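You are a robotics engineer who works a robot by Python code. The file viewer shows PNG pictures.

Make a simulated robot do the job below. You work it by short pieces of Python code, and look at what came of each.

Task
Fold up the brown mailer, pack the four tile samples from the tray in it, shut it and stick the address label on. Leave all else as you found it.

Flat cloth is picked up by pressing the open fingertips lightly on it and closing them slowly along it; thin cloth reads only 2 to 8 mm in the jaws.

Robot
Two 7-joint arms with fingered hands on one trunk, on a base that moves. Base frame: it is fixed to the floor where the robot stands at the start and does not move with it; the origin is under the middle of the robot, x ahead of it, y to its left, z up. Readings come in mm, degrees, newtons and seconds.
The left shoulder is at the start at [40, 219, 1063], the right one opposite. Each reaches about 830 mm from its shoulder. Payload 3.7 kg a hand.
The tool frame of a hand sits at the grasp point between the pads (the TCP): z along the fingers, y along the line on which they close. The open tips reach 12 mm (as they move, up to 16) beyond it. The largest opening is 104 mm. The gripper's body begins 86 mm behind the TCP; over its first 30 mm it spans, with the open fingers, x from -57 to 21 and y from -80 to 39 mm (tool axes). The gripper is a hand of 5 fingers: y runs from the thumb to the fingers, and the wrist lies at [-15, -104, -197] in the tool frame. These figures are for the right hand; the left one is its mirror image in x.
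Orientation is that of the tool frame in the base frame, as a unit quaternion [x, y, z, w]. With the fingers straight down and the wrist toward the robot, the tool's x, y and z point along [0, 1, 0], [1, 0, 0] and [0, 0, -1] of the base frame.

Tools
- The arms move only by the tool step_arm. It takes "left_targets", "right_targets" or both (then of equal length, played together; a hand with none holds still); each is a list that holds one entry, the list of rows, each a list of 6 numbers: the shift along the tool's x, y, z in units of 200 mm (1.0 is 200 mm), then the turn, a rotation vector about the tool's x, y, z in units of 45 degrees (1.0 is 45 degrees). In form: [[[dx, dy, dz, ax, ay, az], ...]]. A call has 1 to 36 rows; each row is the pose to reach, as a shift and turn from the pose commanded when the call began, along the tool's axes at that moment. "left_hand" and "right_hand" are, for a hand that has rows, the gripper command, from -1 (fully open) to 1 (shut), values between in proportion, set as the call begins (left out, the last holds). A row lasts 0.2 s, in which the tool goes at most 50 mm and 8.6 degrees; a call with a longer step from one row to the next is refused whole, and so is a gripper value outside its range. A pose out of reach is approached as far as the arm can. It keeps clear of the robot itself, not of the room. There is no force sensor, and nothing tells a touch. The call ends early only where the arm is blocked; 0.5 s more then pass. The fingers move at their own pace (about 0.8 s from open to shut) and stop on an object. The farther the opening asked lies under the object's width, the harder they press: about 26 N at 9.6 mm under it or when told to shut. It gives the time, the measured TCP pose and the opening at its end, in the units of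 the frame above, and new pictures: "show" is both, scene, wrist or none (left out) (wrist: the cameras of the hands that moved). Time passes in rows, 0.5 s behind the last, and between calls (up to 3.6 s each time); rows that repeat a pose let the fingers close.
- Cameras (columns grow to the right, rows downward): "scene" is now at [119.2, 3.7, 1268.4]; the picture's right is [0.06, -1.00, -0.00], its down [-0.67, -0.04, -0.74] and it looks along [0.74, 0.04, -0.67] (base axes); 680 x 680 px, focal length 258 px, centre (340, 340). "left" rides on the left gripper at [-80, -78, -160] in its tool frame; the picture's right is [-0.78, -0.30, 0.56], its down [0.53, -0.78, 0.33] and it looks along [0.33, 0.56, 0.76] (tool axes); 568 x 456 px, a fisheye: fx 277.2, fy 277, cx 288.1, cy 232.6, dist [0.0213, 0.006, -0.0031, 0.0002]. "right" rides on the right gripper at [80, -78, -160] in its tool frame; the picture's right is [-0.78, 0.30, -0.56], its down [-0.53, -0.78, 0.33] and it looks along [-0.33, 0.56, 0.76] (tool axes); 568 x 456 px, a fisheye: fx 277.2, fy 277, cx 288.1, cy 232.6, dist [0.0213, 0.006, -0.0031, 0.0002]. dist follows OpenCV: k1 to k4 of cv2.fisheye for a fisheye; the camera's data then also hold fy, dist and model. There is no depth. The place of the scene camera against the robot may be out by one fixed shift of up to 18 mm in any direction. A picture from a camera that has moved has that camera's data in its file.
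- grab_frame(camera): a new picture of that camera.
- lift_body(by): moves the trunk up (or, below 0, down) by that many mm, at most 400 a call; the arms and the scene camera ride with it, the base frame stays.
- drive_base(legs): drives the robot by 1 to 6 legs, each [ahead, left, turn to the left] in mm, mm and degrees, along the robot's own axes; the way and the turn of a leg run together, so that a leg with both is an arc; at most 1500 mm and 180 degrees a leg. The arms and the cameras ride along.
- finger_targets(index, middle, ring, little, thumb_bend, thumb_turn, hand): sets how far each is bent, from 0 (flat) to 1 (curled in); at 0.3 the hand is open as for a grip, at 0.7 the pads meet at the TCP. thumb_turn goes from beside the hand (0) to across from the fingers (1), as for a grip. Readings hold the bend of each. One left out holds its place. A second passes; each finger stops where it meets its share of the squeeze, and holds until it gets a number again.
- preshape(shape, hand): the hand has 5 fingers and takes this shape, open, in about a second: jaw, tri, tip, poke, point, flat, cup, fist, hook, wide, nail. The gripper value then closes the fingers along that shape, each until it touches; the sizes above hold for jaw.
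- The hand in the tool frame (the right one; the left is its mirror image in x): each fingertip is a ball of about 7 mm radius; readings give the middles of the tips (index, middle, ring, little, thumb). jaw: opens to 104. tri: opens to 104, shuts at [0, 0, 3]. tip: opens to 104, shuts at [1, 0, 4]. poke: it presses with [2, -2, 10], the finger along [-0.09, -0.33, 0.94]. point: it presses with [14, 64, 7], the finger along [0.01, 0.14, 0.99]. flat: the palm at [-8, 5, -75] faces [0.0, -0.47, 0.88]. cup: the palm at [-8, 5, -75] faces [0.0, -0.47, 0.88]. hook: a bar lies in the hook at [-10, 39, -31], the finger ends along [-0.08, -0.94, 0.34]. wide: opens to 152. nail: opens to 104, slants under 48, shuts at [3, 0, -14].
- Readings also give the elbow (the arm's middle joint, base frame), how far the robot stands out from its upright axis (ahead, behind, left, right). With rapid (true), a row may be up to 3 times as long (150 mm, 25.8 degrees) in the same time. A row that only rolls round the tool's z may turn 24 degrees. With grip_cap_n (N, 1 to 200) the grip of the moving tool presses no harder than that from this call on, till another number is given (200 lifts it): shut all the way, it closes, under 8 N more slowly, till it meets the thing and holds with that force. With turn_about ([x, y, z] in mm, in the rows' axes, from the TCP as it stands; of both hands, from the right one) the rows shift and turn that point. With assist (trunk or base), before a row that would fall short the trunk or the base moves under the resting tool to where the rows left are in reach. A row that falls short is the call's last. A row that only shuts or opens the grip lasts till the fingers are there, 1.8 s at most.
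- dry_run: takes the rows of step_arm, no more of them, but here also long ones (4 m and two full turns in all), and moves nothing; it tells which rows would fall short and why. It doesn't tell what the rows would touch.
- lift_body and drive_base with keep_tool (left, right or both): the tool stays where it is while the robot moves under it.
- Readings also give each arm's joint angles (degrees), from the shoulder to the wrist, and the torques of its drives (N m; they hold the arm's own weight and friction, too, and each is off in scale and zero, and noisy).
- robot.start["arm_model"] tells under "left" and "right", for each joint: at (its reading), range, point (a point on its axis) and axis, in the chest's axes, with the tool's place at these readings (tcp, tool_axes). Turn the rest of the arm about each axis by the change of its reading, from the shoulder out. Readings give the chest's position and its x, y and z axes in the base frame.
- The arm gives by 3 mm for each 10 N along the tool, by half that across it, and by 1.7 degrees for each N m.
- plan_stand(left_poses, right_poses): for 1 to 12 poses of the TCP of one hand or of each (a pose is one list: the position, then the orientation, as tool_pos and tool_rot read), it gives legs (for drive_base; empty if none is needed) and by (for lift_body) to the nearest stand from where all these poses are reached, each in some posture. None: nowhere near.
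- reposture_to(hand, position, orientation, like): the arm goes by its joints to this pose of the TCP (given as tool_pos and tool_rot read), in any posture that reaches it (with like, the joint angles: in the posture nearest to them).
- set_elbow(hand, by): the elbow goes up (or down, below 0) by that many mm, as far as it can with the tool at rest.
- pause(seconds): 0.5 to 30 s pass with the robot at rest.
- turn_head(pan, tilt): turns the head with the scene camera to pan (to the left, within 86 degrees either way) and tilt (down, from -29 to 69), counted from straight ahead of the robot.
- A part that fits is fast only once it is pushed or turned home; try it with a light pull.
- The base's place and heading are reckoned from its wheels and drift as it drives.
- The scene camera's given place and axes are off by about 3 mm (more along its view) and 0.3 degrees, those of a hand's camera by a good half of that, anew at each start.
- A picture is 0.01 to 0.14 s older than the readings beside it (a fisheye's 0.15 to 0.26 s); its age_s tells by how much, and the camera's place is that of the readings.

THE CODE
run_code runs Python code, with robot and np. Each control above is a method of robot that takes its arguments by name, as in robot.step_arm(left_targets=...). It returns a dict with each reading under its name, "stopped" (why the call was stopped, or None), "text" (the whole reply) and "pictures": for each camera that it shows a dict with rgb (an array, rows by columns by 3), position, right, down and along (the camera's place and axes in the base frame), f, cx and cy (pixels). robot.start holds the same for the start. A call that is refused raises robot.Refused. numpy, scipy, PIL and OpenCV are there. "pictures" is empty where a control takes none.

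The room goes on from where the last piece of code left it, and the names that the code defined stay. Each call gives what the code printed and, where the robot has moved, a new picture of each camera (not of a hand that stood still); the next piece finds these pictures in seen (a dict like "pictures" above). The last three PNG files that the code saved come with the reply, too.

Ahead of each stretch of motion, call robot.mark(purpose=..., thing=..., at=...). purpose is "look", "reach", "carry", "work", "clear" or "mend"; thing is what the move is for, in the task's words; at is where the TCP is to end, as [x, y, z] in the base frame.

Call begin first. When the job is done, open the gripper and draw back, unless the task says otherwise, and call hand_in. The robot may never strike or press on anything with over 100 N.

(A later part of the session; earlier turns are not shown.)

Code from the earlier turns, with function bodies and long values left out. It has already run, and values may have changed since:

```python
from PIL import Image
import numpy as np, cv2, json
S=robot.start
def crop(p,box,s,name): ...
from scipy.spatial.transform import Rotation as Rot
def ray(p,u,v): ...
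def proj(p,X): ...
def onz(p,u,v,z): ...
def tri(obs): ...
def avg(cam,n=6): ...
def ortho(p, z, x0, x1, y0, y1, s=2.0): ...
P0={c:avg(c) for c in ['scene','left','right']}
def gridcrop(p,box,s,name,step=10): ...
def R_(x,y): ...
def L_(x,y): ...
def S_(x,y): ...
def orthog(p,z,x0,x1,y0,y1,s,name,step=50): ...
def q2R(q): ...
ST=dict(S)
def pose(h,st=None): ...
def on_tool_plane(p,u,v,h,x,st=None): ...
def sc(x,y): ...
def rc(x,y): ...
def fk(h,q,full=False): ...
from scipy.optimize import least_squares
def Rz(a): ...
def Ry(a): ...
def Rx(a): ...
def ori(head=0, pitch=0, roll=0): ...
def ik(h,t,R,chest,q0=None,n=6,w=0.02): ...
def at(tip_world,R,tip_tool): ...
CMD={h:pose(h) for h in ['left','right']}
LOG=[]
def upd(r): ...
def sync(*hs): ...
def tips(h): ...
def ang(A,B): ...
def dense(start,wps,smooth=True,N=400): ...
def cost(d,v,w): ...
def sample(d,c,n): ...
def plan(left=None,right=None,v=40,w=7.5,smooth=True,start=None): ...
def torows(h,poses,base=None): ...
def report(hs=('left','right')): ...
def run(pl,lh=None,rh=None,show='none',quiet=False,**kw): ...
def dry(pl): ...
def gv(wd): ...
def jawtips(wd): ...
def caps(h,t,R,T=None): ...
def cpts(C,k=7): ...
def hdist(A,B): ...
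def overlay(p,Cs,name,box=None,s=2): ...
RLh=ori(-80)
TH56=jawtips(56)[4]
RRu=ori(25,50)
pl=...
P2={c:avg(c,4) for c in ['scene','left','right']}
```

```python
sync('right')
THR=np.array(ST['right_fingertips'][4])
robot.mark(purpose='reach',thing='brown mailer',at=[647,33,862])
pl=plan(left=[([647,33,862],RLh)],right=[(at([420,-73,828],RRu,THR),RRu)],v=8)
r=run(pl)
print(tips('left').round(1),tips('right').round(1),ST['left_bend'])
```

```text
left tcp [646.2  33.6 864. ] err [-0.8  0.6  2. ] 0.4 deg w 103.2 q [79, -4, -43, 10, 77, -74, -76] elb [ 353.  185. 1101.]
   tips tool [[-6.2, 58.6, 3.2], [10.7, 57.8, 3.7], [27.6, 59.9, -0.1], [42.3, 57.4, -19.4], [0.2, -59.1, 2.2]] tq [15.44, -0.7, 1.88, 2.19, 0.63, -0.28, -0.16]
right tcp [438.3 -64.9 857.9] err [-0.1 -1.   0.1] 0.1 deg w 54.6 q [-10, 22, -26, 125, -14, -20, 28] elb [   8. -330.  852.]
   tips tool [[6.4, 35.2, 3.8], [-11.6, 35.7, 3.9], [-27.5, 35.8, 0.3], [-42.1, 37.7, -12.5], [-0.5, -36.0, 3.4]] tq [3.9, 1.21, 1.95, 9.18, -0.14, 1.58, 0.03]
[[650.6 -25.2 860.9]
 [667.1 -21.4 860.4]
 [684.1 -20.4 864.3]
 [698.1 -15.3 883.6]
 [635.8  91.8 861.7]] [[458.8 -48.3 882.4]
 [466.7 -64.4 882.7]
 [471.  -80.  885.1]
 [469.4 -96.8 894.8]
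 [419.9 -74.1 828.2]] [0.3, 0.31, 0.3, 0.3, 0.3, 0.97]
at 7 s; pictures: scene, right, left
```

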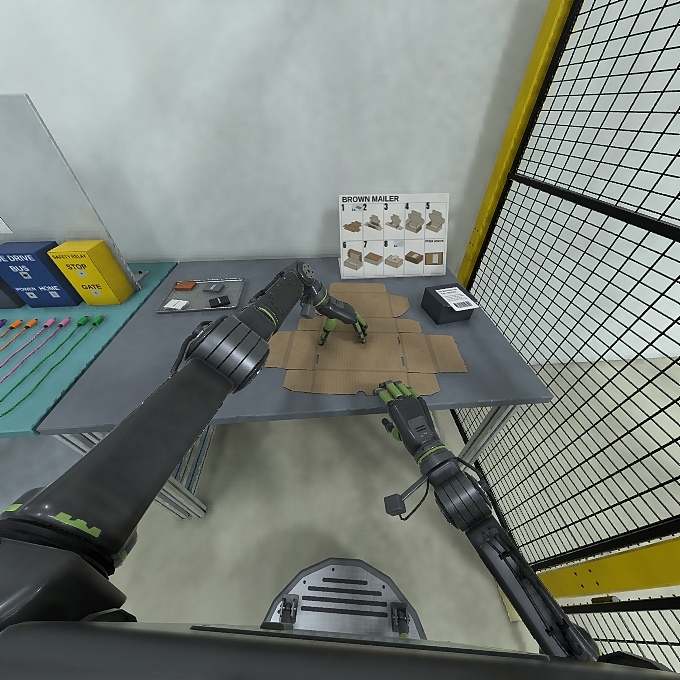

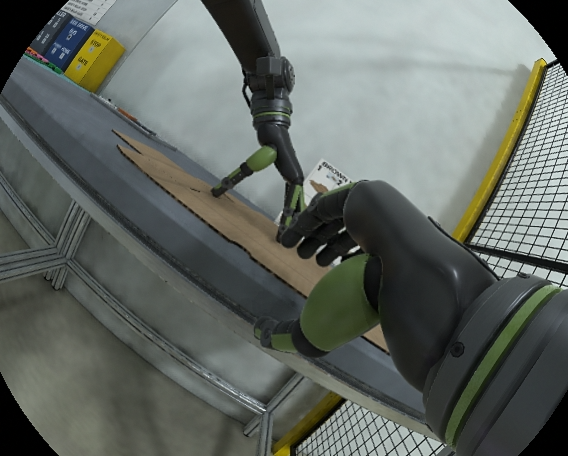

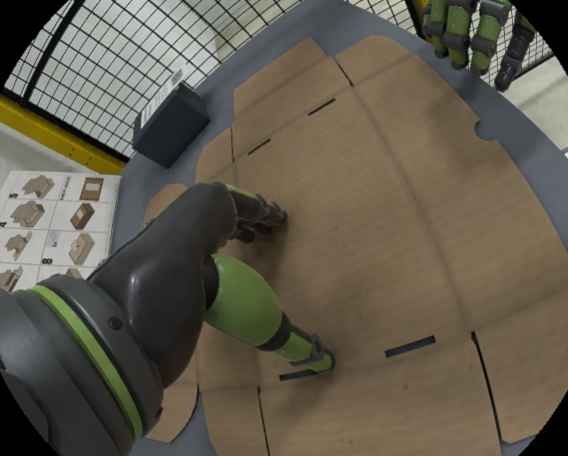

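```python
robot.mark(purpose='work',thing='brown mailer',at=[582,33,859.5])
pl={'left':plan(left=[([647,33,859.5],RLh)])['left']+plan(left=[([582,33,859.5],RLh)],v=12,start={'left':(np.array([647,33,859.5]),RLh)})['left']}
r=run(pl)
print(tips('left').round(1),ST['left_bend'])
P3={c:avg(c,3) for c in ['left','right']}
orthog(P3['left'],854.5,370,750,-320,280,2,'a.png')
```

```text
left tcp [583.3  33.6 863.9] err [1.3 0.6 4.4] 1.0 deg w 103.6 q [61, 13, -46, 60, 75, -77, -49] elb [ 322.  278. 1010.]
   tips tool [[-6.2, 58.6, 3.2], [11.3, 58.8, 3.8], [27.6, 59.9, -0.1], [42.3, 57.4, -19.4], [0.2, -59.1, 2.2]] tq [11.57, 0.97, 3.23, 1.55, 0.33, -0.9, -0.11]
[[587.7 -25.2 861.5]
 [605.  -22.3 861. ]
 [621.2 -20.4 865.1]
 [635.  -15.  884.4]
 [572.9  91.7 860.8]] [0.3, 0.3, 0.3, 0.3, 0.3, 0.97]
at 9 s; pictures: scene, left, a.png
```

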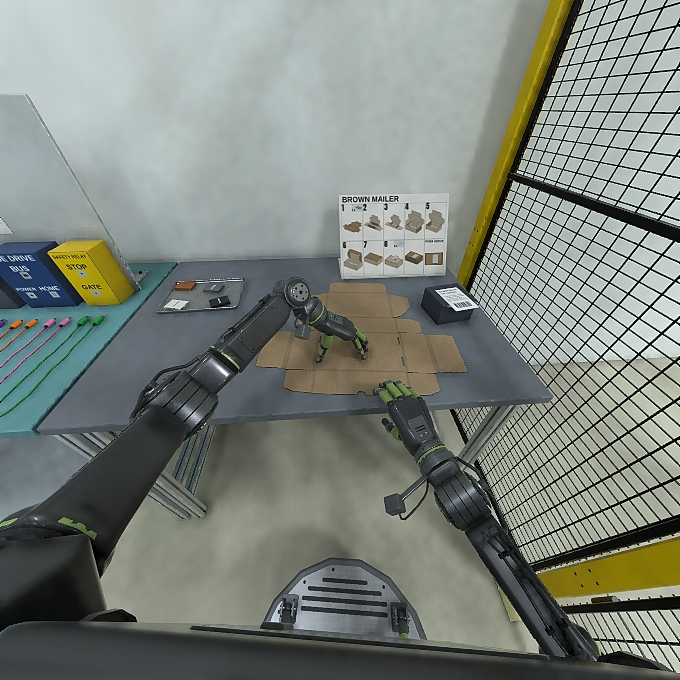

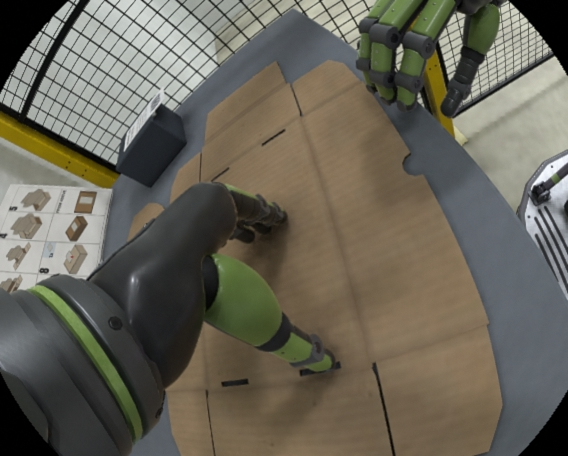

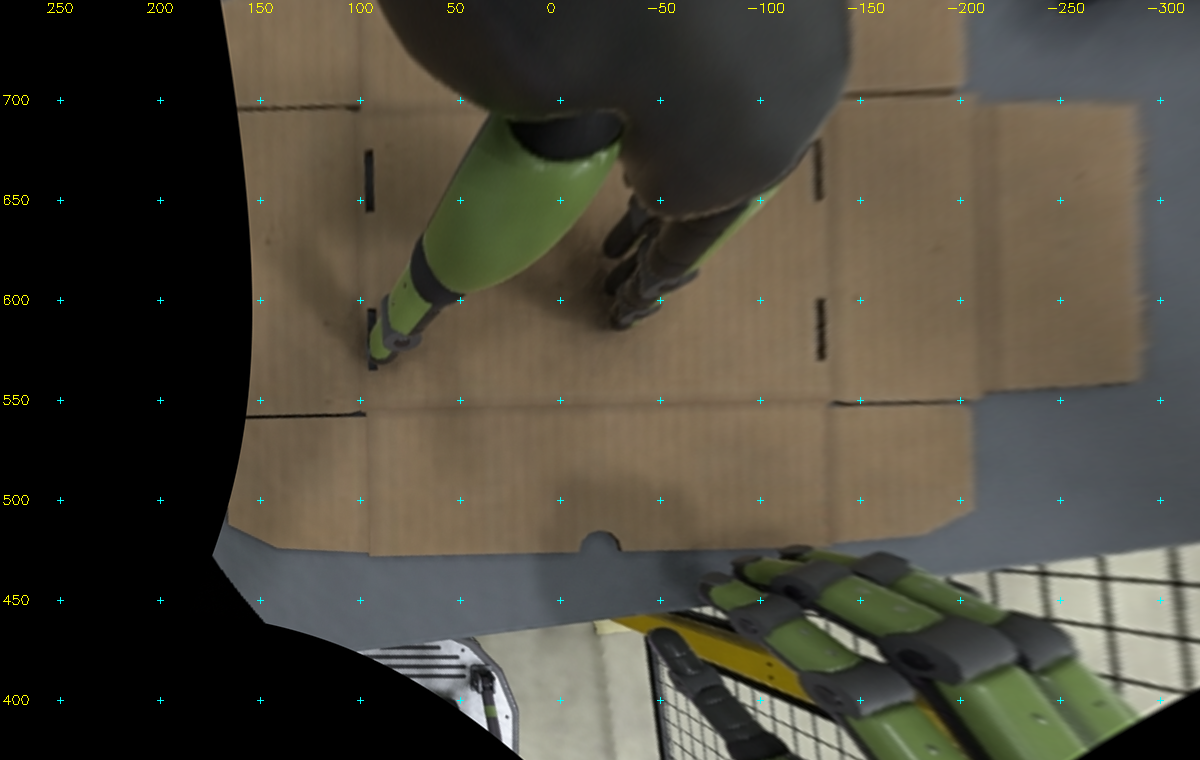

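```python
t,R=pose('left'); print('rot err world',np.degrees(Rot.from_matrix(R@CMD['left'][1].T).as_rotvec()).round(2))
for L in LOG[-3:]:
    R=q2R(L['left_tool_rot']); print(np.degrees(Rot.from_matrix(R@RLh.T).as_rotvec()).round(2),L['left_joint torques'],L['chest position'])
def jac(h,q):
    t,R,P,A=fk(h,q,True); return np.array([np.cross(a,t-p) for a,p in zip(A,P)]).T/1000, A.T
print(jac('left',ST['left_joint angles'])[0].round(3))
P3['right']=avg('right',8); P3['left']=avg('left',8)
gridcrop(P3['right'],(170,170,310,290),8,'a.png')
gridcrop(P3['left'],(350,0,490,130),8,'b.png')
```

```text
rot err world [-0.76 -0.53  0.33]
[0.   0.   0.21] [16.87, 0.52, 2.41, 3.26, 0.78, -0.2, -0.07] [2.7, -0.3, 1143.8]
[-0.1  -0.12  0.33] [15.44, -0.7, 1.88, 2.19, 0.63, -0.28, -0.16] [2.2, -0.2, 1143.9]
[-0.76 -0.53  0.33] [11.57, 0.97, 3.23, 1.55, 0.33, -0.9, -0.11] [1.1, -0.6, 1145.4]
[[ 0.28   0.163  0.15  -0.077 -0.122  0.187 -0.033]
 [ 0.001  0.61   0.013 -0.215 -0.165 -0.104 -0.018]
 [ 0.542 -0.089  0.281  0.226  0.087  0.063  0.009]]
at 9 s; pictures: a.png, b.png
```

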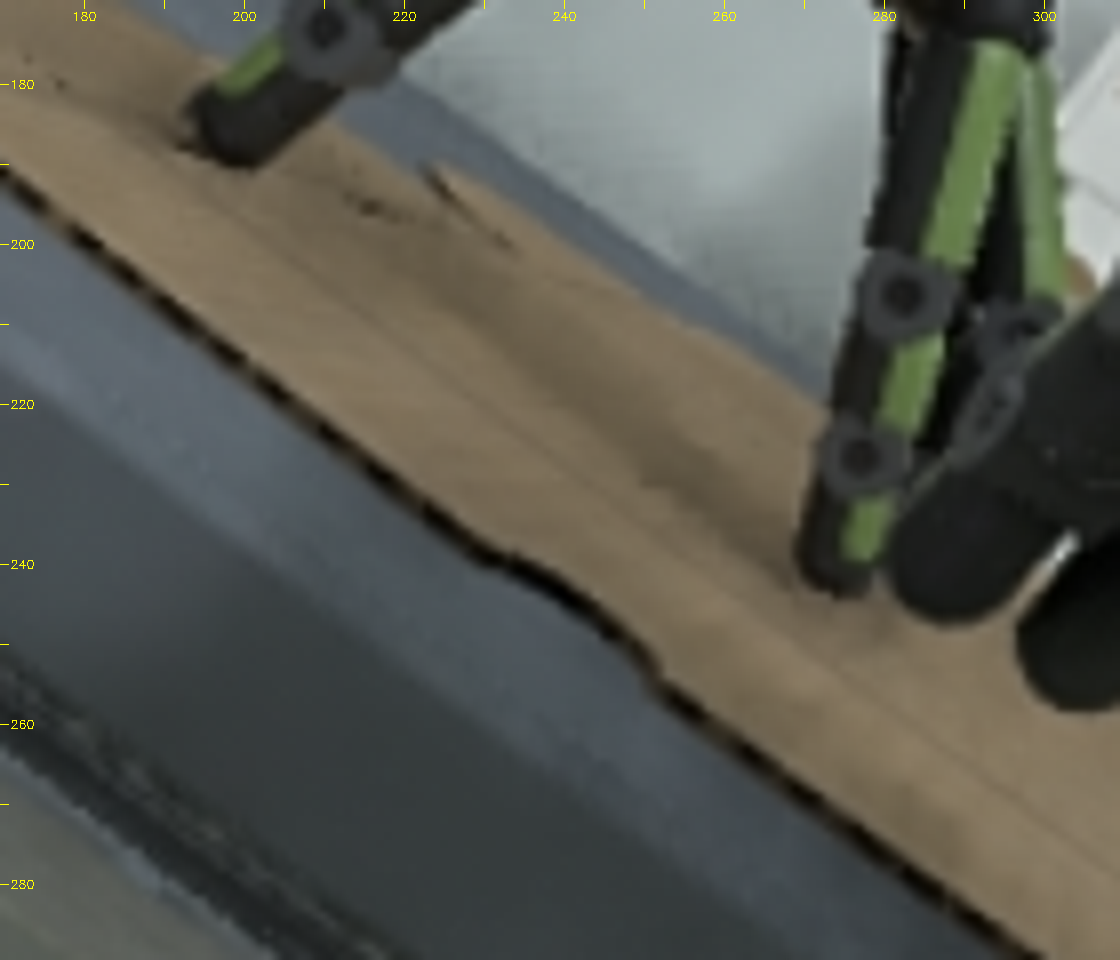

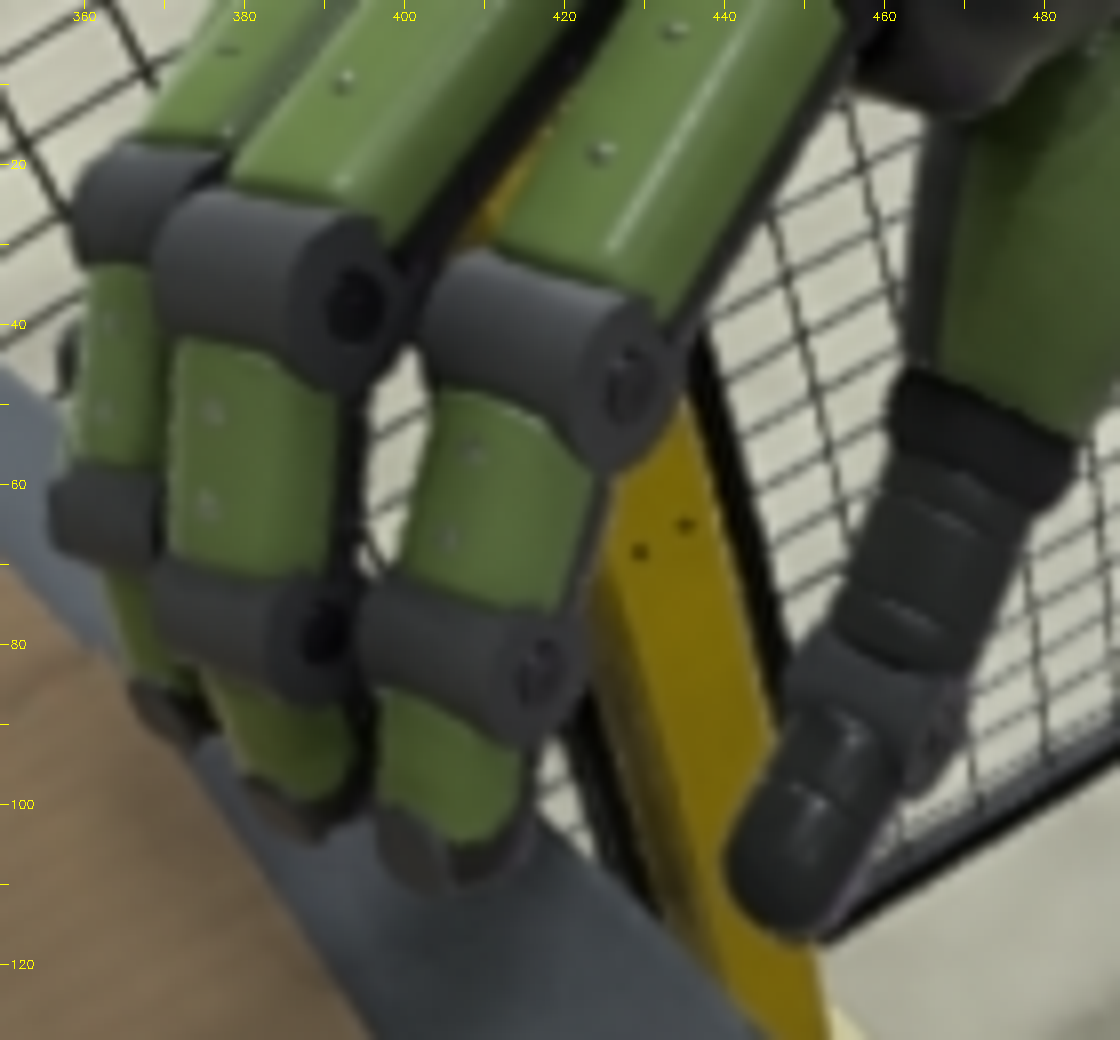

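```python
p=P3['right']
gridcrop(p,(240,300,320,370),10,'a.png')
print('IP',on_tool_plane(p,190+307/4-.5,120+852/4-.5,'right',9).round(1))
t,R=pose('right')
X,e=tri([(p,190+307/4-.5,120+852/4-.5),(P3['left'],350+935/8-.5,745/8-.5)]); print(R.T@(X-t),e)
X,e=tri([(p,190+494/4-.5,120+330/4-.5),(P3['left'],350+628/8-.5,385/8-.5)]); print('idx PIP',R.T@(X-t),e)
print((proj(P3['left'],tips('right'))-[350,0]+.5)*8)
for nm,xy,xx in [('idxPIP',(628,385),14),('idxDIP',(538,675),13.5),('idxnail',(412,880),6),('thIP',(935,745),9),('thtip',(785,865),-.5)]:
    print(nm,on_tool_plane(P3['left'],350+xy[0]/8-.5,xy[1]/8-.5,'right',xx).round(1))
orthog(P3['left'],854.5,440,580,-160,40,6,'b.png',10)
```

```text
IP [  9.  -41.7 -20.5]
[  6.93206833 -40.61869191 -16.71545419] [0.15919369350930368, 0.1591936935093129]
idx PIP [ 15.89169433  46.50267873 -35.42089799] [0.12502217551346922, 0.1250221755133631]
[[480.92951705 823.735608  ]
 [327.94636673 759.83391117]
 [216.56766612 675.9507599 ]
 [130.89453829 514.24121687]
 [802.87074345 881.73603151]]
idxPIP [ 14.   43.7 -35.6]
idxDIP [ 13.5  43.6 -10.7]
idxnail [ 6.  41.6  9.9]
thIP [  9.  -36.1 -16.8]
thtip [ -0.5 -30.8   2.1]
at 9 s; pictures: a.png, b.png
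```

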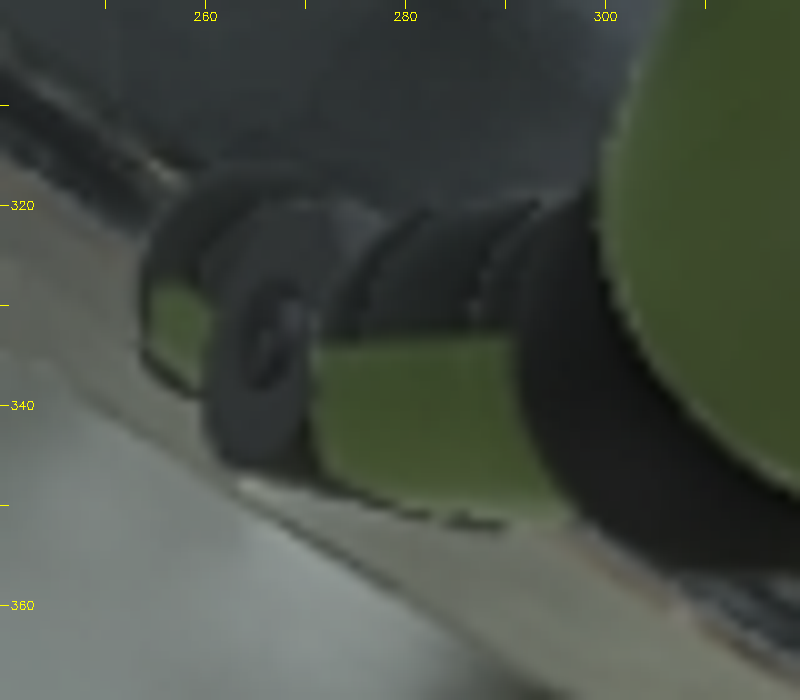

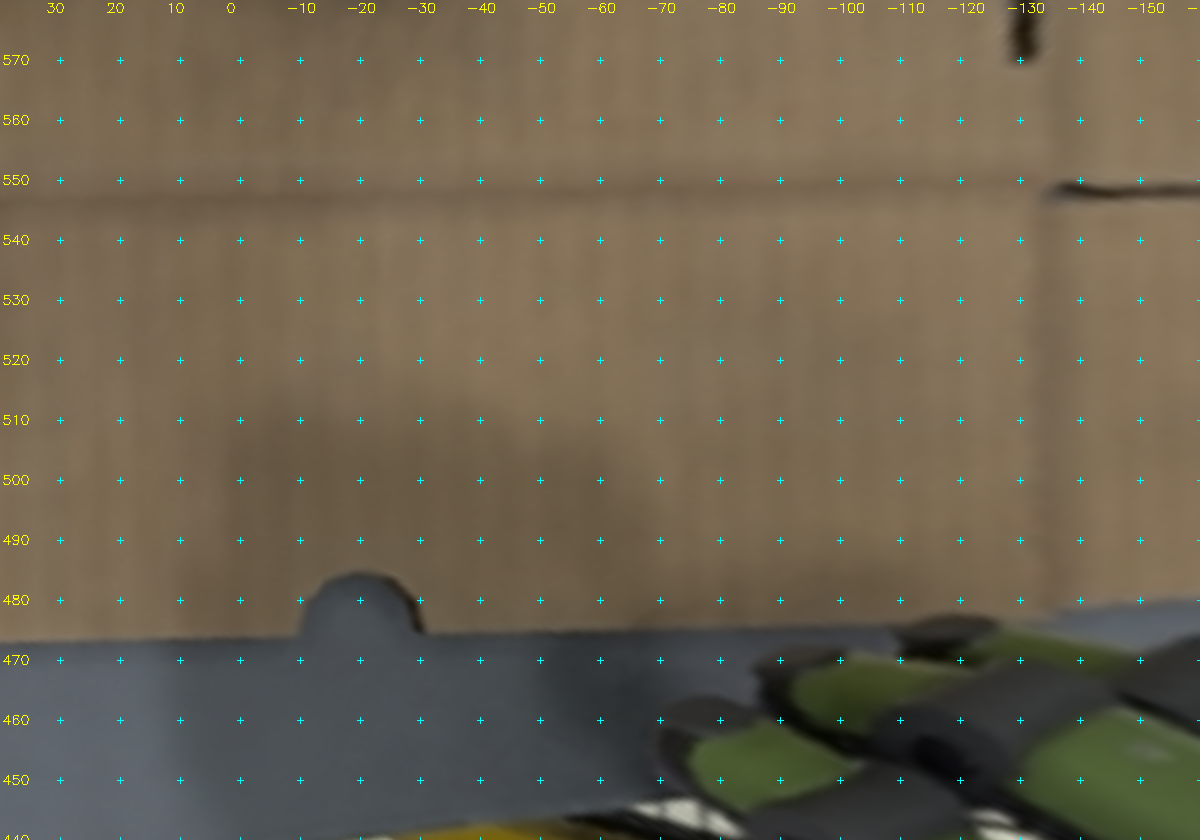

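```python
ZB=854.3; ZT=851.8
def mir(P): return [(u,-v) for u,v in P][::-1]
PAN={'base':[(-76,-118),(76,-118),(76,118),(-76,118)],'front':[(-149,-115),(-76,-115),(-76,115),(-149,115)],'back':[(76,-115),(151,-115),(151,115),(76,115)],
'lid':[(151,-109),(299,-109),(299,109),(151,109)],'tuck':[(299,-104),(362,-104),(369,-95),(369,95),(362,104),(299,104)],
'earFL':[(-147,115),(-78,115),(-78,188),(-132,188),(-144,165)],'earBL':[(78,115),(148,115),(146,165),(134,188),(78,188)],
'wingL':[(151,109),(292,109),(271,174),(215,174),(180,150),(160,127)],'outL':[(-76,118),(76,118),(76,197),(-76,197)],'inL':[(-72,197),(72,197),(72,274),(-72,274)]}
for k in ['earFL','earBL','wingL','outL','inL']: PAN[k[:-1]+'R']=mir(PAN[k])
from matplotlib.path import Path as MP
```

```text
Traceback (most recent call last):
  File "code16", line 9, in <module>
    from matplotlib.path import Path as MP
ModuleNotFoundError: No module named 'matplotlib'
at 9 s; pictures: none, as the robot has not moved
```

```python
g=np.stack(np.meshgrid(np.arange(-155,375,8.),np.arange(-276,280,8.)),-1).reshape(-1,2)
ins=np.array([any(cv2.pointPolygonTest(np.array(P,np.float32),(float(a),float(b)),False)>=0 for P in PAN.values()) for a,b in g]); G=g[ins]
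print(G.mean(0),len(G)*64/1e6)
from scipy.optimize import minimize_scalar
def R2(a): a=np.radians(a); return np.array([[np.cos(a),-np.sin(a)],[np.sin(a),np.cos(a)]])
def simpush(C,th,cu,d,n=30):
    C=np.array(C,float); cu=np.array(cu,float); st=np.array(d,float)/n
    for i in range(n):
        r=(G-cu)@R2(th).T; p=C+R2(th)@cu
        w=minimize_scalar(lambda w:np.linalg.norm(st+w*np.c_[-r[:,1],r[:,0]],axis=1).sum(),bounds=(-.1,.1),method='bounded',options={'xatol':1e-7}).x
        vv=st+w*np.c_[-r[:,1],r[:,0]]; F=(vv/np.linalg.norm(vv,axis=1)[:,None]).mean(0)
        th+=np.degrees(w); C=p+st-R2(th)@cu
    return C,th,R2(-th)@F
for d in [(-100,0),(-100,-20),(-110,-30),(-100,-45),(-115,-10)]:
    C,th,F=simpush((624,-17),1.0,(147,143),d)
    W=lambda u,v:C+R2(th)@np.array([u,v]); oh=lambda p:438.5-.123*p[1]-p[0]
    print(d,C.round(0),round(th,1),'F',F.round(2),'overhang',[round(oh(W(-149,v))) for v in(-100,-50,0,50,100)],'RB',W(72,-274).round(0),'wingR',W(215,-174).round(0),'crease',[round(oh(W(-76,v))) for v in(-118,118)])
```

```text
[77.89875898  0.        ] 0.195968
(-100, 0) [569. -51.] 16.9 F [-0.71  0.07] overhang [6, 15, 23, 32, 41] RB [ 718. -292.] wingR [ 826. -155.] crease [-70, -29]
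(-100, -20) [569. -71.] 16.7 F [-0.76 -0.16] overhang [9, 18, 26, 35, 43] RB [ 717. -312.] wingR [ 825. -176.] crease [-66, -26]
(-110, -30) [564. -83.] 18.3 F [-0.76 -0.2 ] overhang [12, 22, 32, 42, 52] RB [ 718. -321.] wingR [ 823. -181.] crease [-63, -17]
(-100, -45) [568. -95.] 16.5 F [-0.75 -0.37] overhang [13, 22, 30, 38, 47] RB [ 715. -338.] wingR [ 824. -201.] crease [-62, -23]
(-115, -10) [562. -65.] 19.2 F [-0.73  0.01] overhang [10, 21, 31, 42, 53] RB [ 720. -300.] wingR [ 822. -158.] crease [-66, -15]
at 9 s; pictures: none, as the robot has not moved
```

```python
IL=np.array([-6.2,58.6,3.2]); RLp=ori(-5,-4)
wp=[([590,38,885],ori(-74)),(at([745,115,895],ori(-20,-3),IL),ori(-20,-3)),(at([777,131,878],RLp,IL),RLp),(at([777,131,857],RLp,IL),RLp)]
pl=plan(left=wp,v=35); d=dry(pl)
print(min(hdist(caps('left',*a),caps('right',*CMD['right'])) for a in pl['left']))
if 'every row' in d['text']:
    robot.mark(purpose='reach',thing='brown mailer',at=wp[-1][0].tolist())
    r=run(pl); print(tips('left').round(1))
    p=avg('left',3); orthog(p,ZB,650,900,-50,250,4,'a.png',20)
```

```text
13 rows; every row is in reach
left fingertips at the last pose, as now bent (base frame): [[776.0, 133.0, 860.0], [778.0, 150.0, 859.0], [781.0, 167.0, 863.0], [780.0, 182.0, 882.0], [660.0, 149.0, 869.0]]
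(116.4, 'f0', 'f1')
left tcp [718.1 144.5 866.5] err [-1.4  2.2  2.2] 0.4 deg w 103.6 q [72, 7, -48, 35, 39, -63, 15] elb [ 344.  243. 1058.]
   tips tool [[-6.2, 58.6, 3.2], [11.3, 58.8, 3.8], [27.6, 59.9, -0.1], [42.3, 57.4, -19.4], [0.2, -59.1, 2.2]] tq [16.7, 1.06, 3.24, 3.14, -0.07, 0.24, -0.09]
[[775.6 133.5 859.1]
 [777.2 150.9 858.4]
 [779.9 167.1 862.2]
 [780.  181.9 881.5]
 [659.2 149.5 868.6]]
at 13 s; pictures: scene, left, a.png
```

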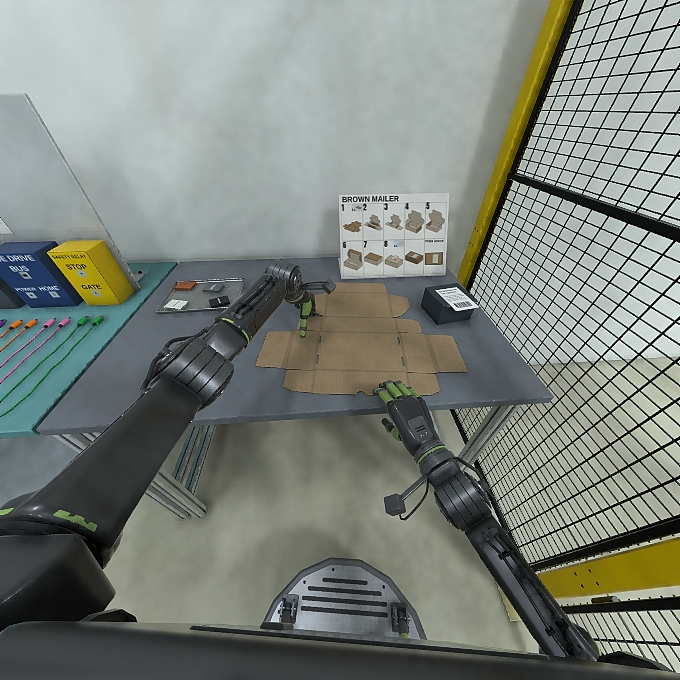

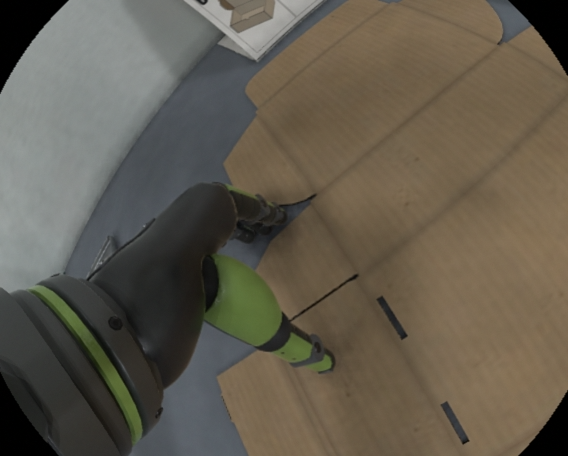

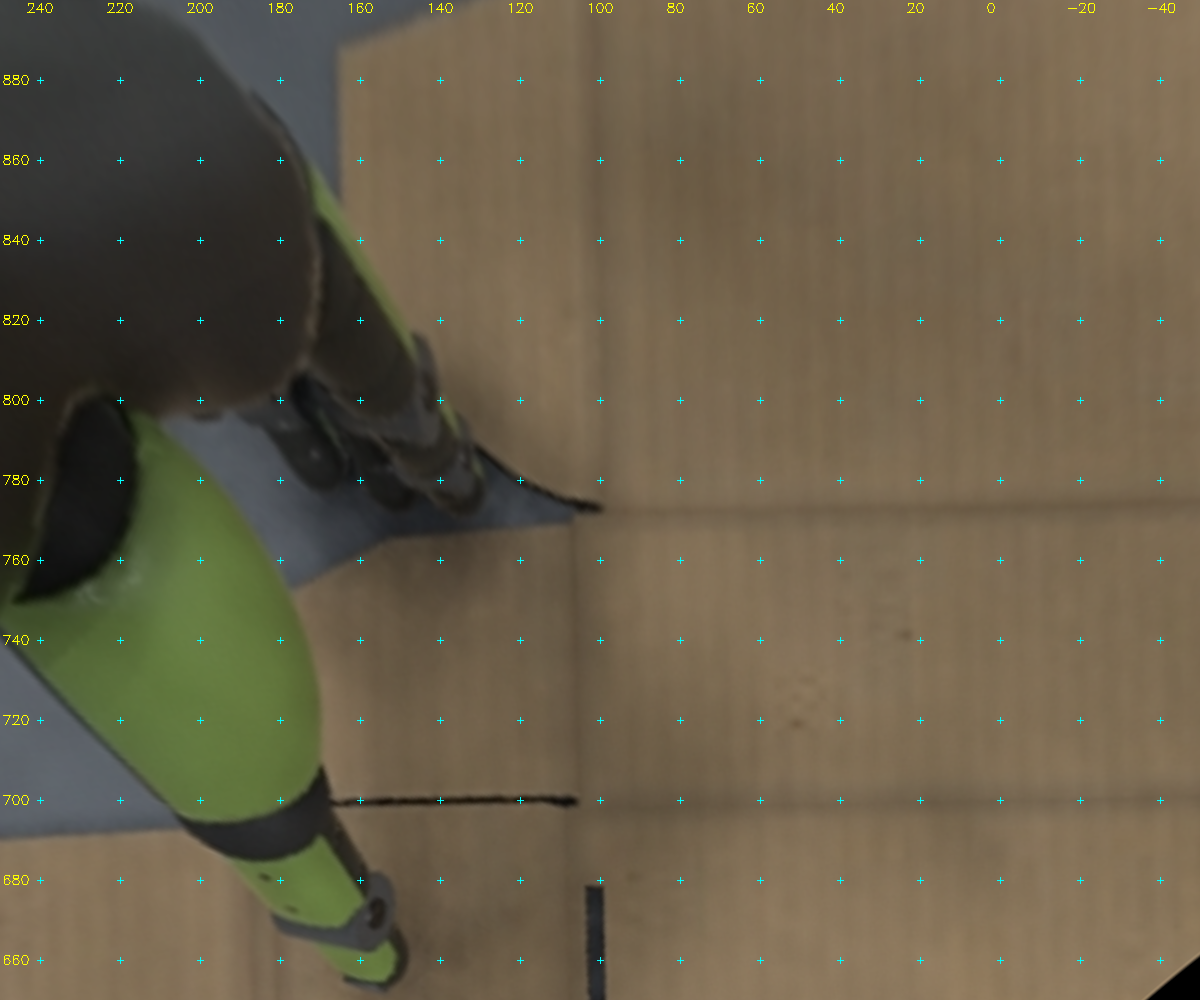

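```python
R1=ori(3,-4)
wp=[(at([770,131,856.3],RLp,IL),RLp),(at([664,138,856.3],R1,IL),R1)]
robot.mark(purpose='work',thing='brown mailer',at=wp[-1][0].tolist())
r=run(plan(left=wp,v=12,smooth=False)); print(tips('left').round(1))
p=avg('left',3); orthog(p,ZB,360,860,-380,280,2,'a.png')
```

```text
left tcp [605.9 142.8 868.2] err [0.4 1.7 4.6] 0.5 deg w 103.6 q [56, 24, -50, 84, 32, -84, 44] elb [296. 332. 994.]
   tips tool [[-6.2, 58.6, 3.2], [9.8, 60.0, 4.0], [27.6, 59.9, -0.1], [42.3, 57.4, -19.4], [0.2, -59.1, 2.2]] tq [11.3, 2.14, 4.89, 2.01, 0.08, -0.35, -0.06]
[[664.4 139.3 861.2]
 [665.  155.4 860.4]
 [664.3 173.2 864.5]
 [662.4 187.7 884. ]
 [546.8 140.2 869.8]]
at 16 s; pictures: scene, left, a.png
```

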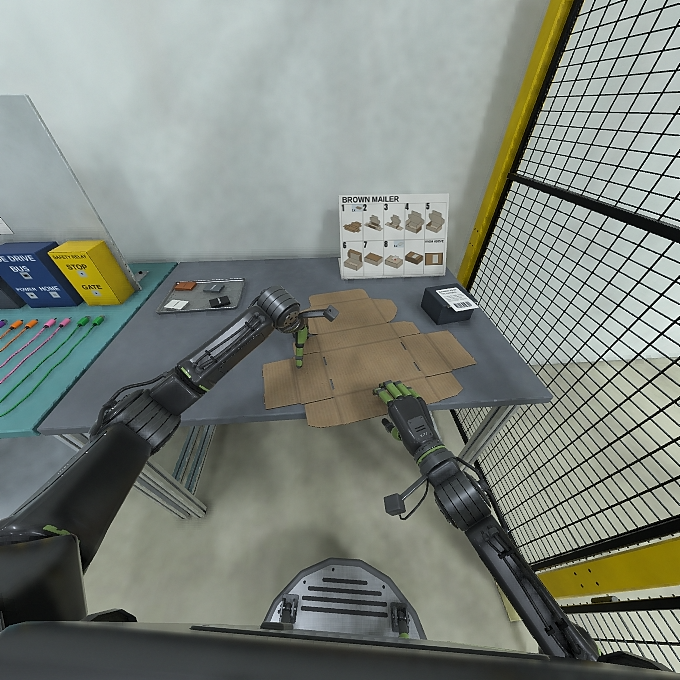

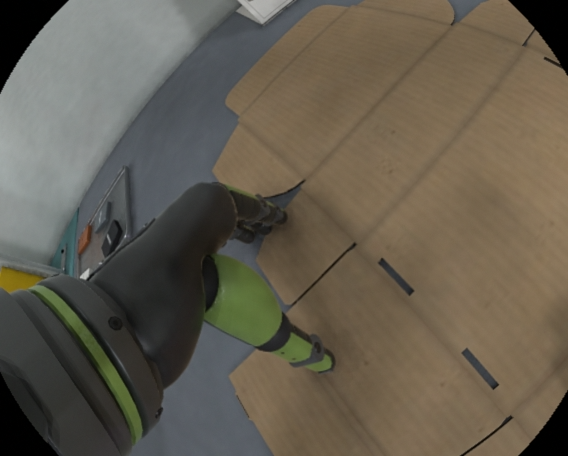

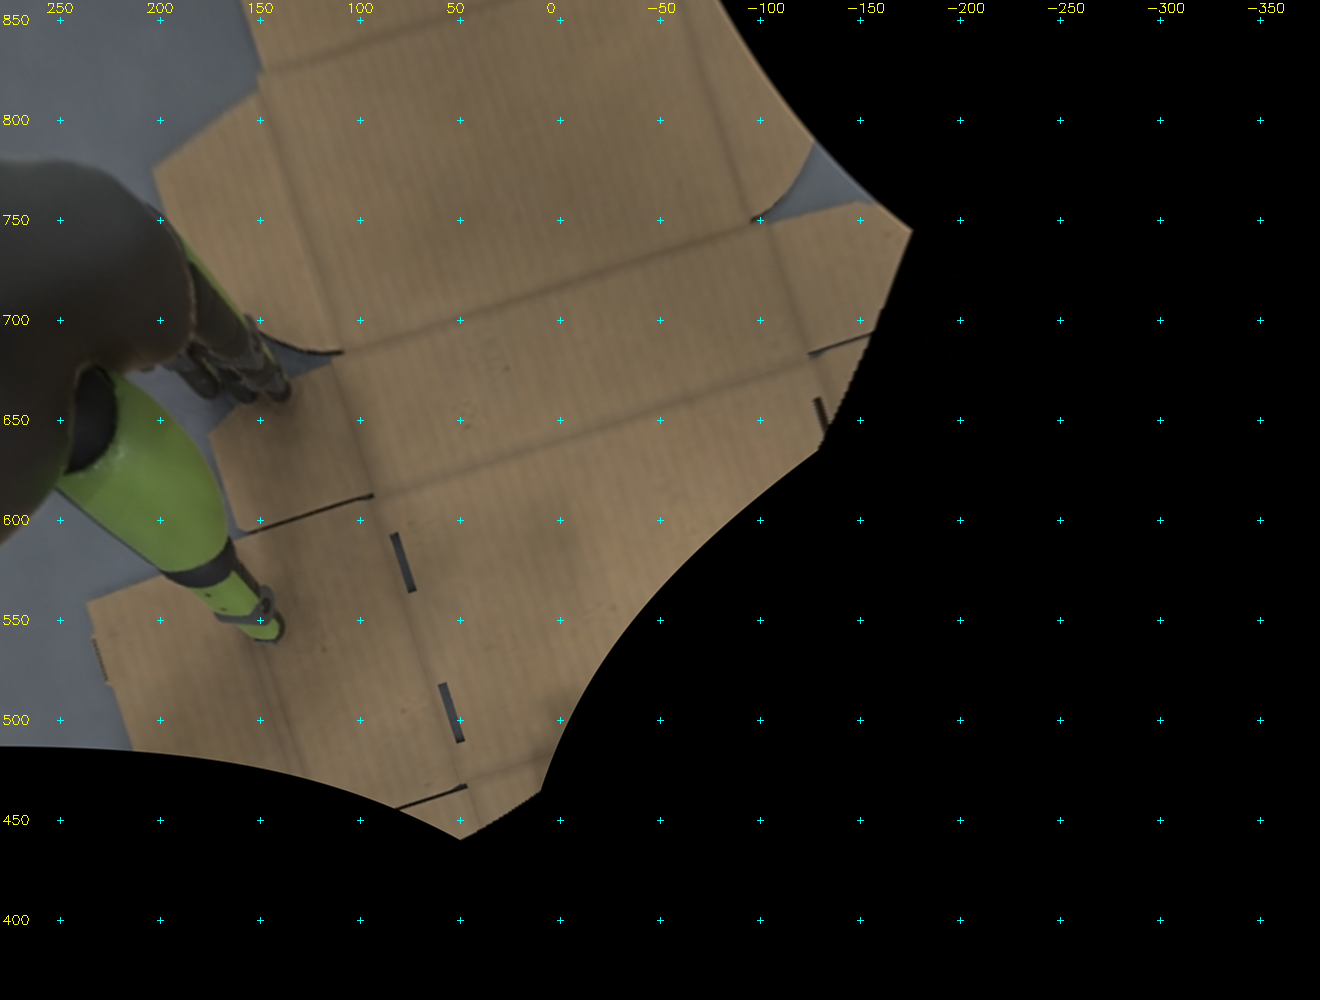

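```python
BOX={'C':np.array([576.5,-40.5]),'th':18.2}
def BW(u,v,z=0): return np.r_[BOX['C']+R2(BOX['th'])@np.array([u,v],float),ZB+z]
def WB(X): X=np.asarray(X,float); return np.concatenate([(X[...,:2]-BOX['C'])@R2(BOX['th']),X[...,2:]-ZB],-1)
def bo(head=0,pitch=0,roll=0): return ori(BOX['th']+head,pitch,roll)
# panel: (parent, point on hinge, axis so that + folds up)
HNG={'front':('base',(-76,0),(0,1)),'back':('base',(76,0),(0,-1)),'lid':('back',(151,0),(0,-1)),'tuck':('lid',(299,0),(0,-1)),
'earFL':('front',(0,115),(1,0)),'earBL':('back',(0,115),(1,0)),'wingL':('lid',(0,109),(1,0)),'outL':('base',(0,118),(1,0)),'inL':('outL',(0,197),(1,0)),
'earFR':('front',(0,-115),(-1,0)),'earBR':('back',(0,-115),(-1,0)),'wingR':('lid',(0,-109),(-1,0)),'outR':('base',(0,-118),(-1,0)),'inR':('outR',(0,-197),(-1,0))}
def pT(k,A):
    if k=='base':
        T=np.eye(4); T[:3,:3]=Rz(BOX['th']); T[:3,3]=BW(0,0)
        M=np.eye(4); M[:3,:3]=Ry(A.get('tilt',0)); p=np.array([76,0,0.]); M[:3,3]=p-M[:3,:3]@p+[0,0,A.get('dz',0)]
        return T@M
    par,p,a=HNG[k]; p=np.r_[p,0.]; M=np.eye(4); M[:3,:3]=Rot.from_rotvec(np.r_[a,0.]*np.radians(A.get(k,0))).as_matrix(); M[:3,3]=p-M[:3,:3]@p
    return pT(par,A)@M
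def pP(k,A,u,v,z=0): return (pT(k,A)@np.array([u,v,z,1.]))[:3]
def pdist(C,A,skip=(),top=3,k=7):
    P,r,n=cpts(C,k); out=[]
    for kk,poly in PAN.items():
        if kk in skip: continue
        T=pT(kk,A); L=(P-T[:3,3])@T[:3,:3]; pl_=np.array(poly,np.float32)
        d2=np.array([max(0,-cv2.pointPolygonTest(pl_,(float(a),float(b)),True)) for a,b,_ in L])
        d=np.hypot(d2,L[:,2]+1.25)-r-1.25; i=d.argmin(); out.append((round(float(d[i]),1),kk,n[i]))
    return sorted(out)[:top]
def wire(p,A,name,box=None,s=3,skip=()):
    im=cv2.resize(p['rgb'],None,fx=s,fy=s,interpolation=cv2.INTER_CUBIC)
    for k,poly in PAN.items():
        if k in skip: continue
        Q=[pP(k,A,*q) for q in poly]; Q=np.concatenate([np.linspace(a,b,12) for a,b in zip(Q,Q[1:]+Q[:1])])
        uv=(proj(p,Q)+.5)*s; cv2.polylines(im,[(uv*16).astype(np.int32)],True,(0,255,255),1,cv2.LINE_AA,4)
    if box: im=im[box[1]*s:box[3]*s,box[0]*s:box[2]*s]
    Image.fromarray(im).save(name)
wire(p,{},'a.png',s=2)
# scene camera shift from the flat blank at the start
sp={'RB':((816,342),(669.1,-126.3)),'RF':((840,441),(589.3,-128.3)),'LB':((391,332),(664,100)),'LF':((376,431),(584,98.5)),'tip':((1103,316),(703.3,-286.6)),'Lt':((40,466),None)}
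def res(d):
    q=dict(P0['scene']); q['position']=q['position']+d
    return np.concatenate([proj(q,[*w,ZB])-np.array(S_(*xy)[1:]) for xy,w in sp.values() if w]+[(proj(q,pose('right',S)[0]+pose('right',S)[1]@np.array(S['right_fingertips'][i]))-np.array(sc(*xy)[1:]))*.5 for i,xy in((0,(268,608)),(4,(780,925)))])
o=least_squares(res,np.zeros(3)); SH=o.x; print(SH,o.fun.round(1))
def scene(n=4):
    q=avg('scene',n); q['position']=q['position']+SH; return q
ps=scene(); wire(ps,{},'b.png',(240,270,500,450),4)
```

```text
[-12.06597267   4.56174341   6.26139514] [-0.4 -0.  -0.4 -0.1  0.4  0.3  0.2 -0.  -0.5 -0.4  1.4  0.3 -0.5 -0.1]
at 16 s; pictures: a.png, b.png
```

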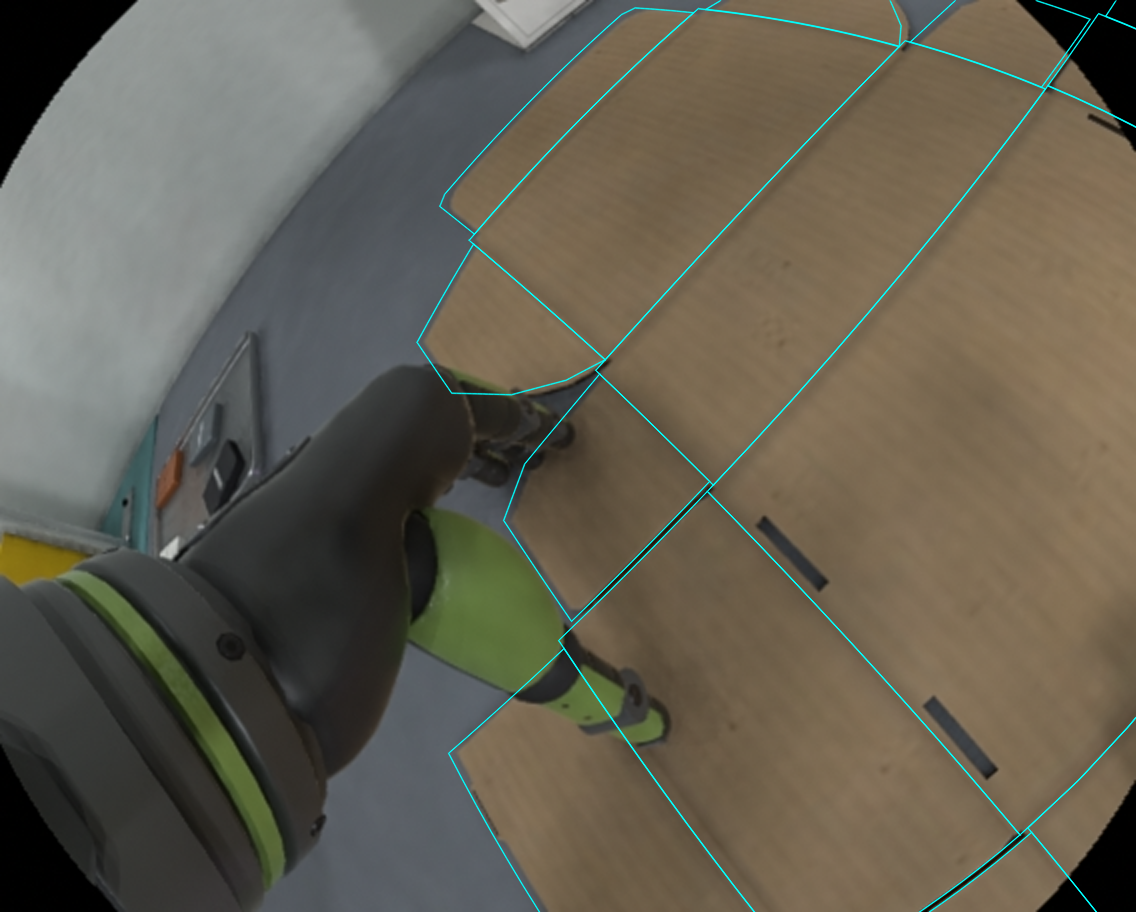

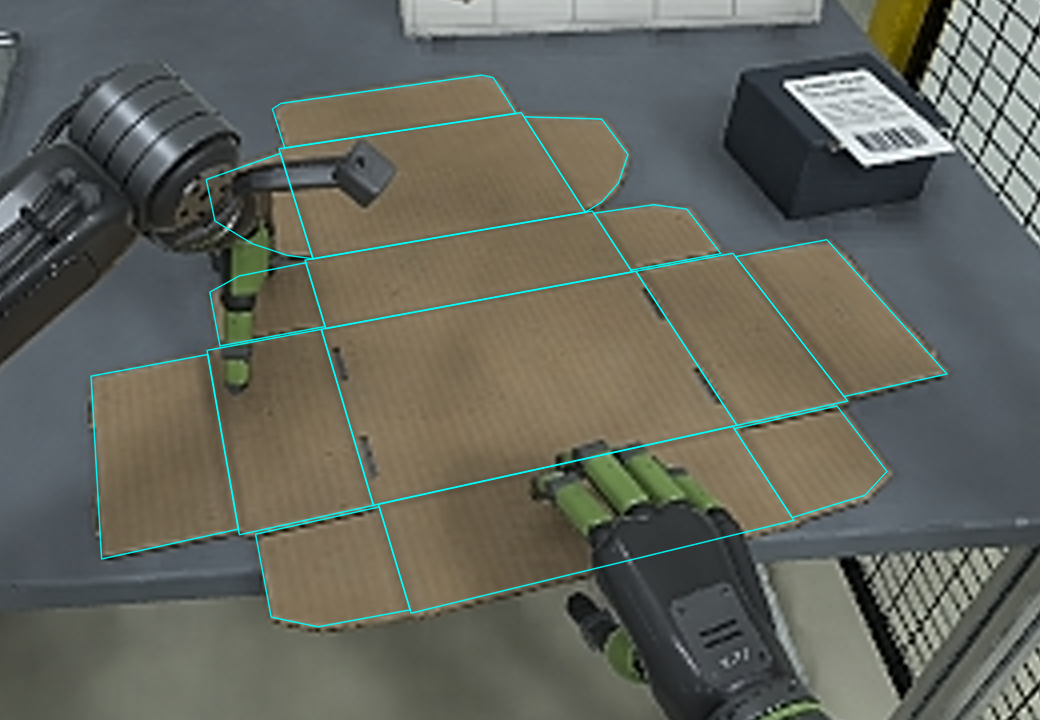

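```python
TL=jawtips(50); TL[:,2]=[3.9,3.9,.3,-12,3.5]
RH=bo(-12,-12); IH=np.array([11.3,32.5,3.9])
hold=(at(BW(45,88,4),RH,IH),RH)
def arcF(phi,r,off,v):
    c,s=np.cos(np.radians(phi)),np.sin(np.radians(phi))
    return BW(-76-r*c-off*s,v,r*s-off*c)
R0=bo(8,50)
pre=(at(BW(-139,80,-17),R0,THR),R0)
arc=[]
for phi,r,off,v,pt,hd in [(8,63,14,80,50,8),(22,62,11,72,50,8),(40,60,9.5,45,45,7),(60,60,9.5,5,36,5),(80,60,9.5,-30,26,3),(100,60,9.5,-42,16,0),(120,60,9.5,-45,8,0)]:
    R=bo(hd,pt); arc.append((at(arcF(phi,r,off,v),R,THR),R))
    CL=caps('left',*hold,TL); CR=caps('right',*arc[-1])
    print(phi,hdist(CL,CR),pdist(CR,{'front':phi},top=2),pdist(CL,{'front':phi},skip=('base',),top=1),WB(arc[-1][0]).round(0))
wl=[(CMD['left'][0]+[-5,-8,22],CMD['left'][1]),(hold[0]+[0,0,22],RH),hold]
pl=plan(left=wl,right=[pre],v=25); dry(pl)
pl2=plan(right=arc,start={'right':pre},v=15,w=5); dry({'right':pl['right']+pl2['right']})
```

```text
8 (61.1, 'th', 'f1') [(-2.5, 'front', 'th'), (27.8, 'earFL', 'th')] [(8.1, 'outL', 'f2')] [-120.   83.   25.]
22 (60.5, 'thenar', 'f1') [(-2.3, 'front', 'th'), (34.8, 'earFL', 'th')] [(8.1, 'outL', 'f2')] [-117.   75.   43.]
40 (53.1, 'thenar', 'f0') [(-1.1, 'front', 'th'), (52.2, 'base', 'th')] [(8.1, 'outL', 'f2')] [-105.   48.   59.]
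60 (34.5, 'cam', 'p1') [(-1.0, 'front', 'th'), (52.5, 'base', 'th')] [(8.1, 'outL', 'f2')] [-87.   8.  71.]
80 (17.7, 'cam', 'palm') [(-1.0, 'front', 'th'), (52.7, 'base', 'th')] [(8.1, 'outL', 'f2')] [-65. -28.  76.]
100 (21.4, 'cam', 'palm') [(-1.0, 'front', 'th'), (52.7, 'base', 'th')] [(8.1, 'outL', 'f2')] [-41. -42.  74.]
120 (14.5, 'cam', 'wrist') [(-1.0, 'front', 'th'), (48.7, 'base', 'th')] [(8.1, 'outL', 'f2')] [-19. -44.  65.]
8 rows; every row is in reach
left fingertips at the last pose, as now bent (base frame): [[618.0, 44.0, 856.0], [617.0, 61.0, 855.0], [617.0, 79.0, 859.0], [616.0, 94.0, 878.0], [504.0, 38.0, 881.0]]
right fingertips at the last pose, as now bent (base frame): [[458.0, 17.0, 891.0], [466.0, 2.0, 891.0], [470.0, -14.0, 894.0], [469.0, -31.0, 903.0], [419.0, -9.0, 837.0]]
24 rows; every row is in reach
right fingertips at the last pose, as now bent (base frame): [[604.0, -73.0, 921.0], [609.0, -89.0, 921.0], [615.0, -104.0, 925.0], [619.0, -119.0, 937.0], [539.0, -101.0, 912.0]]
at 16 s; pictures: scene
```

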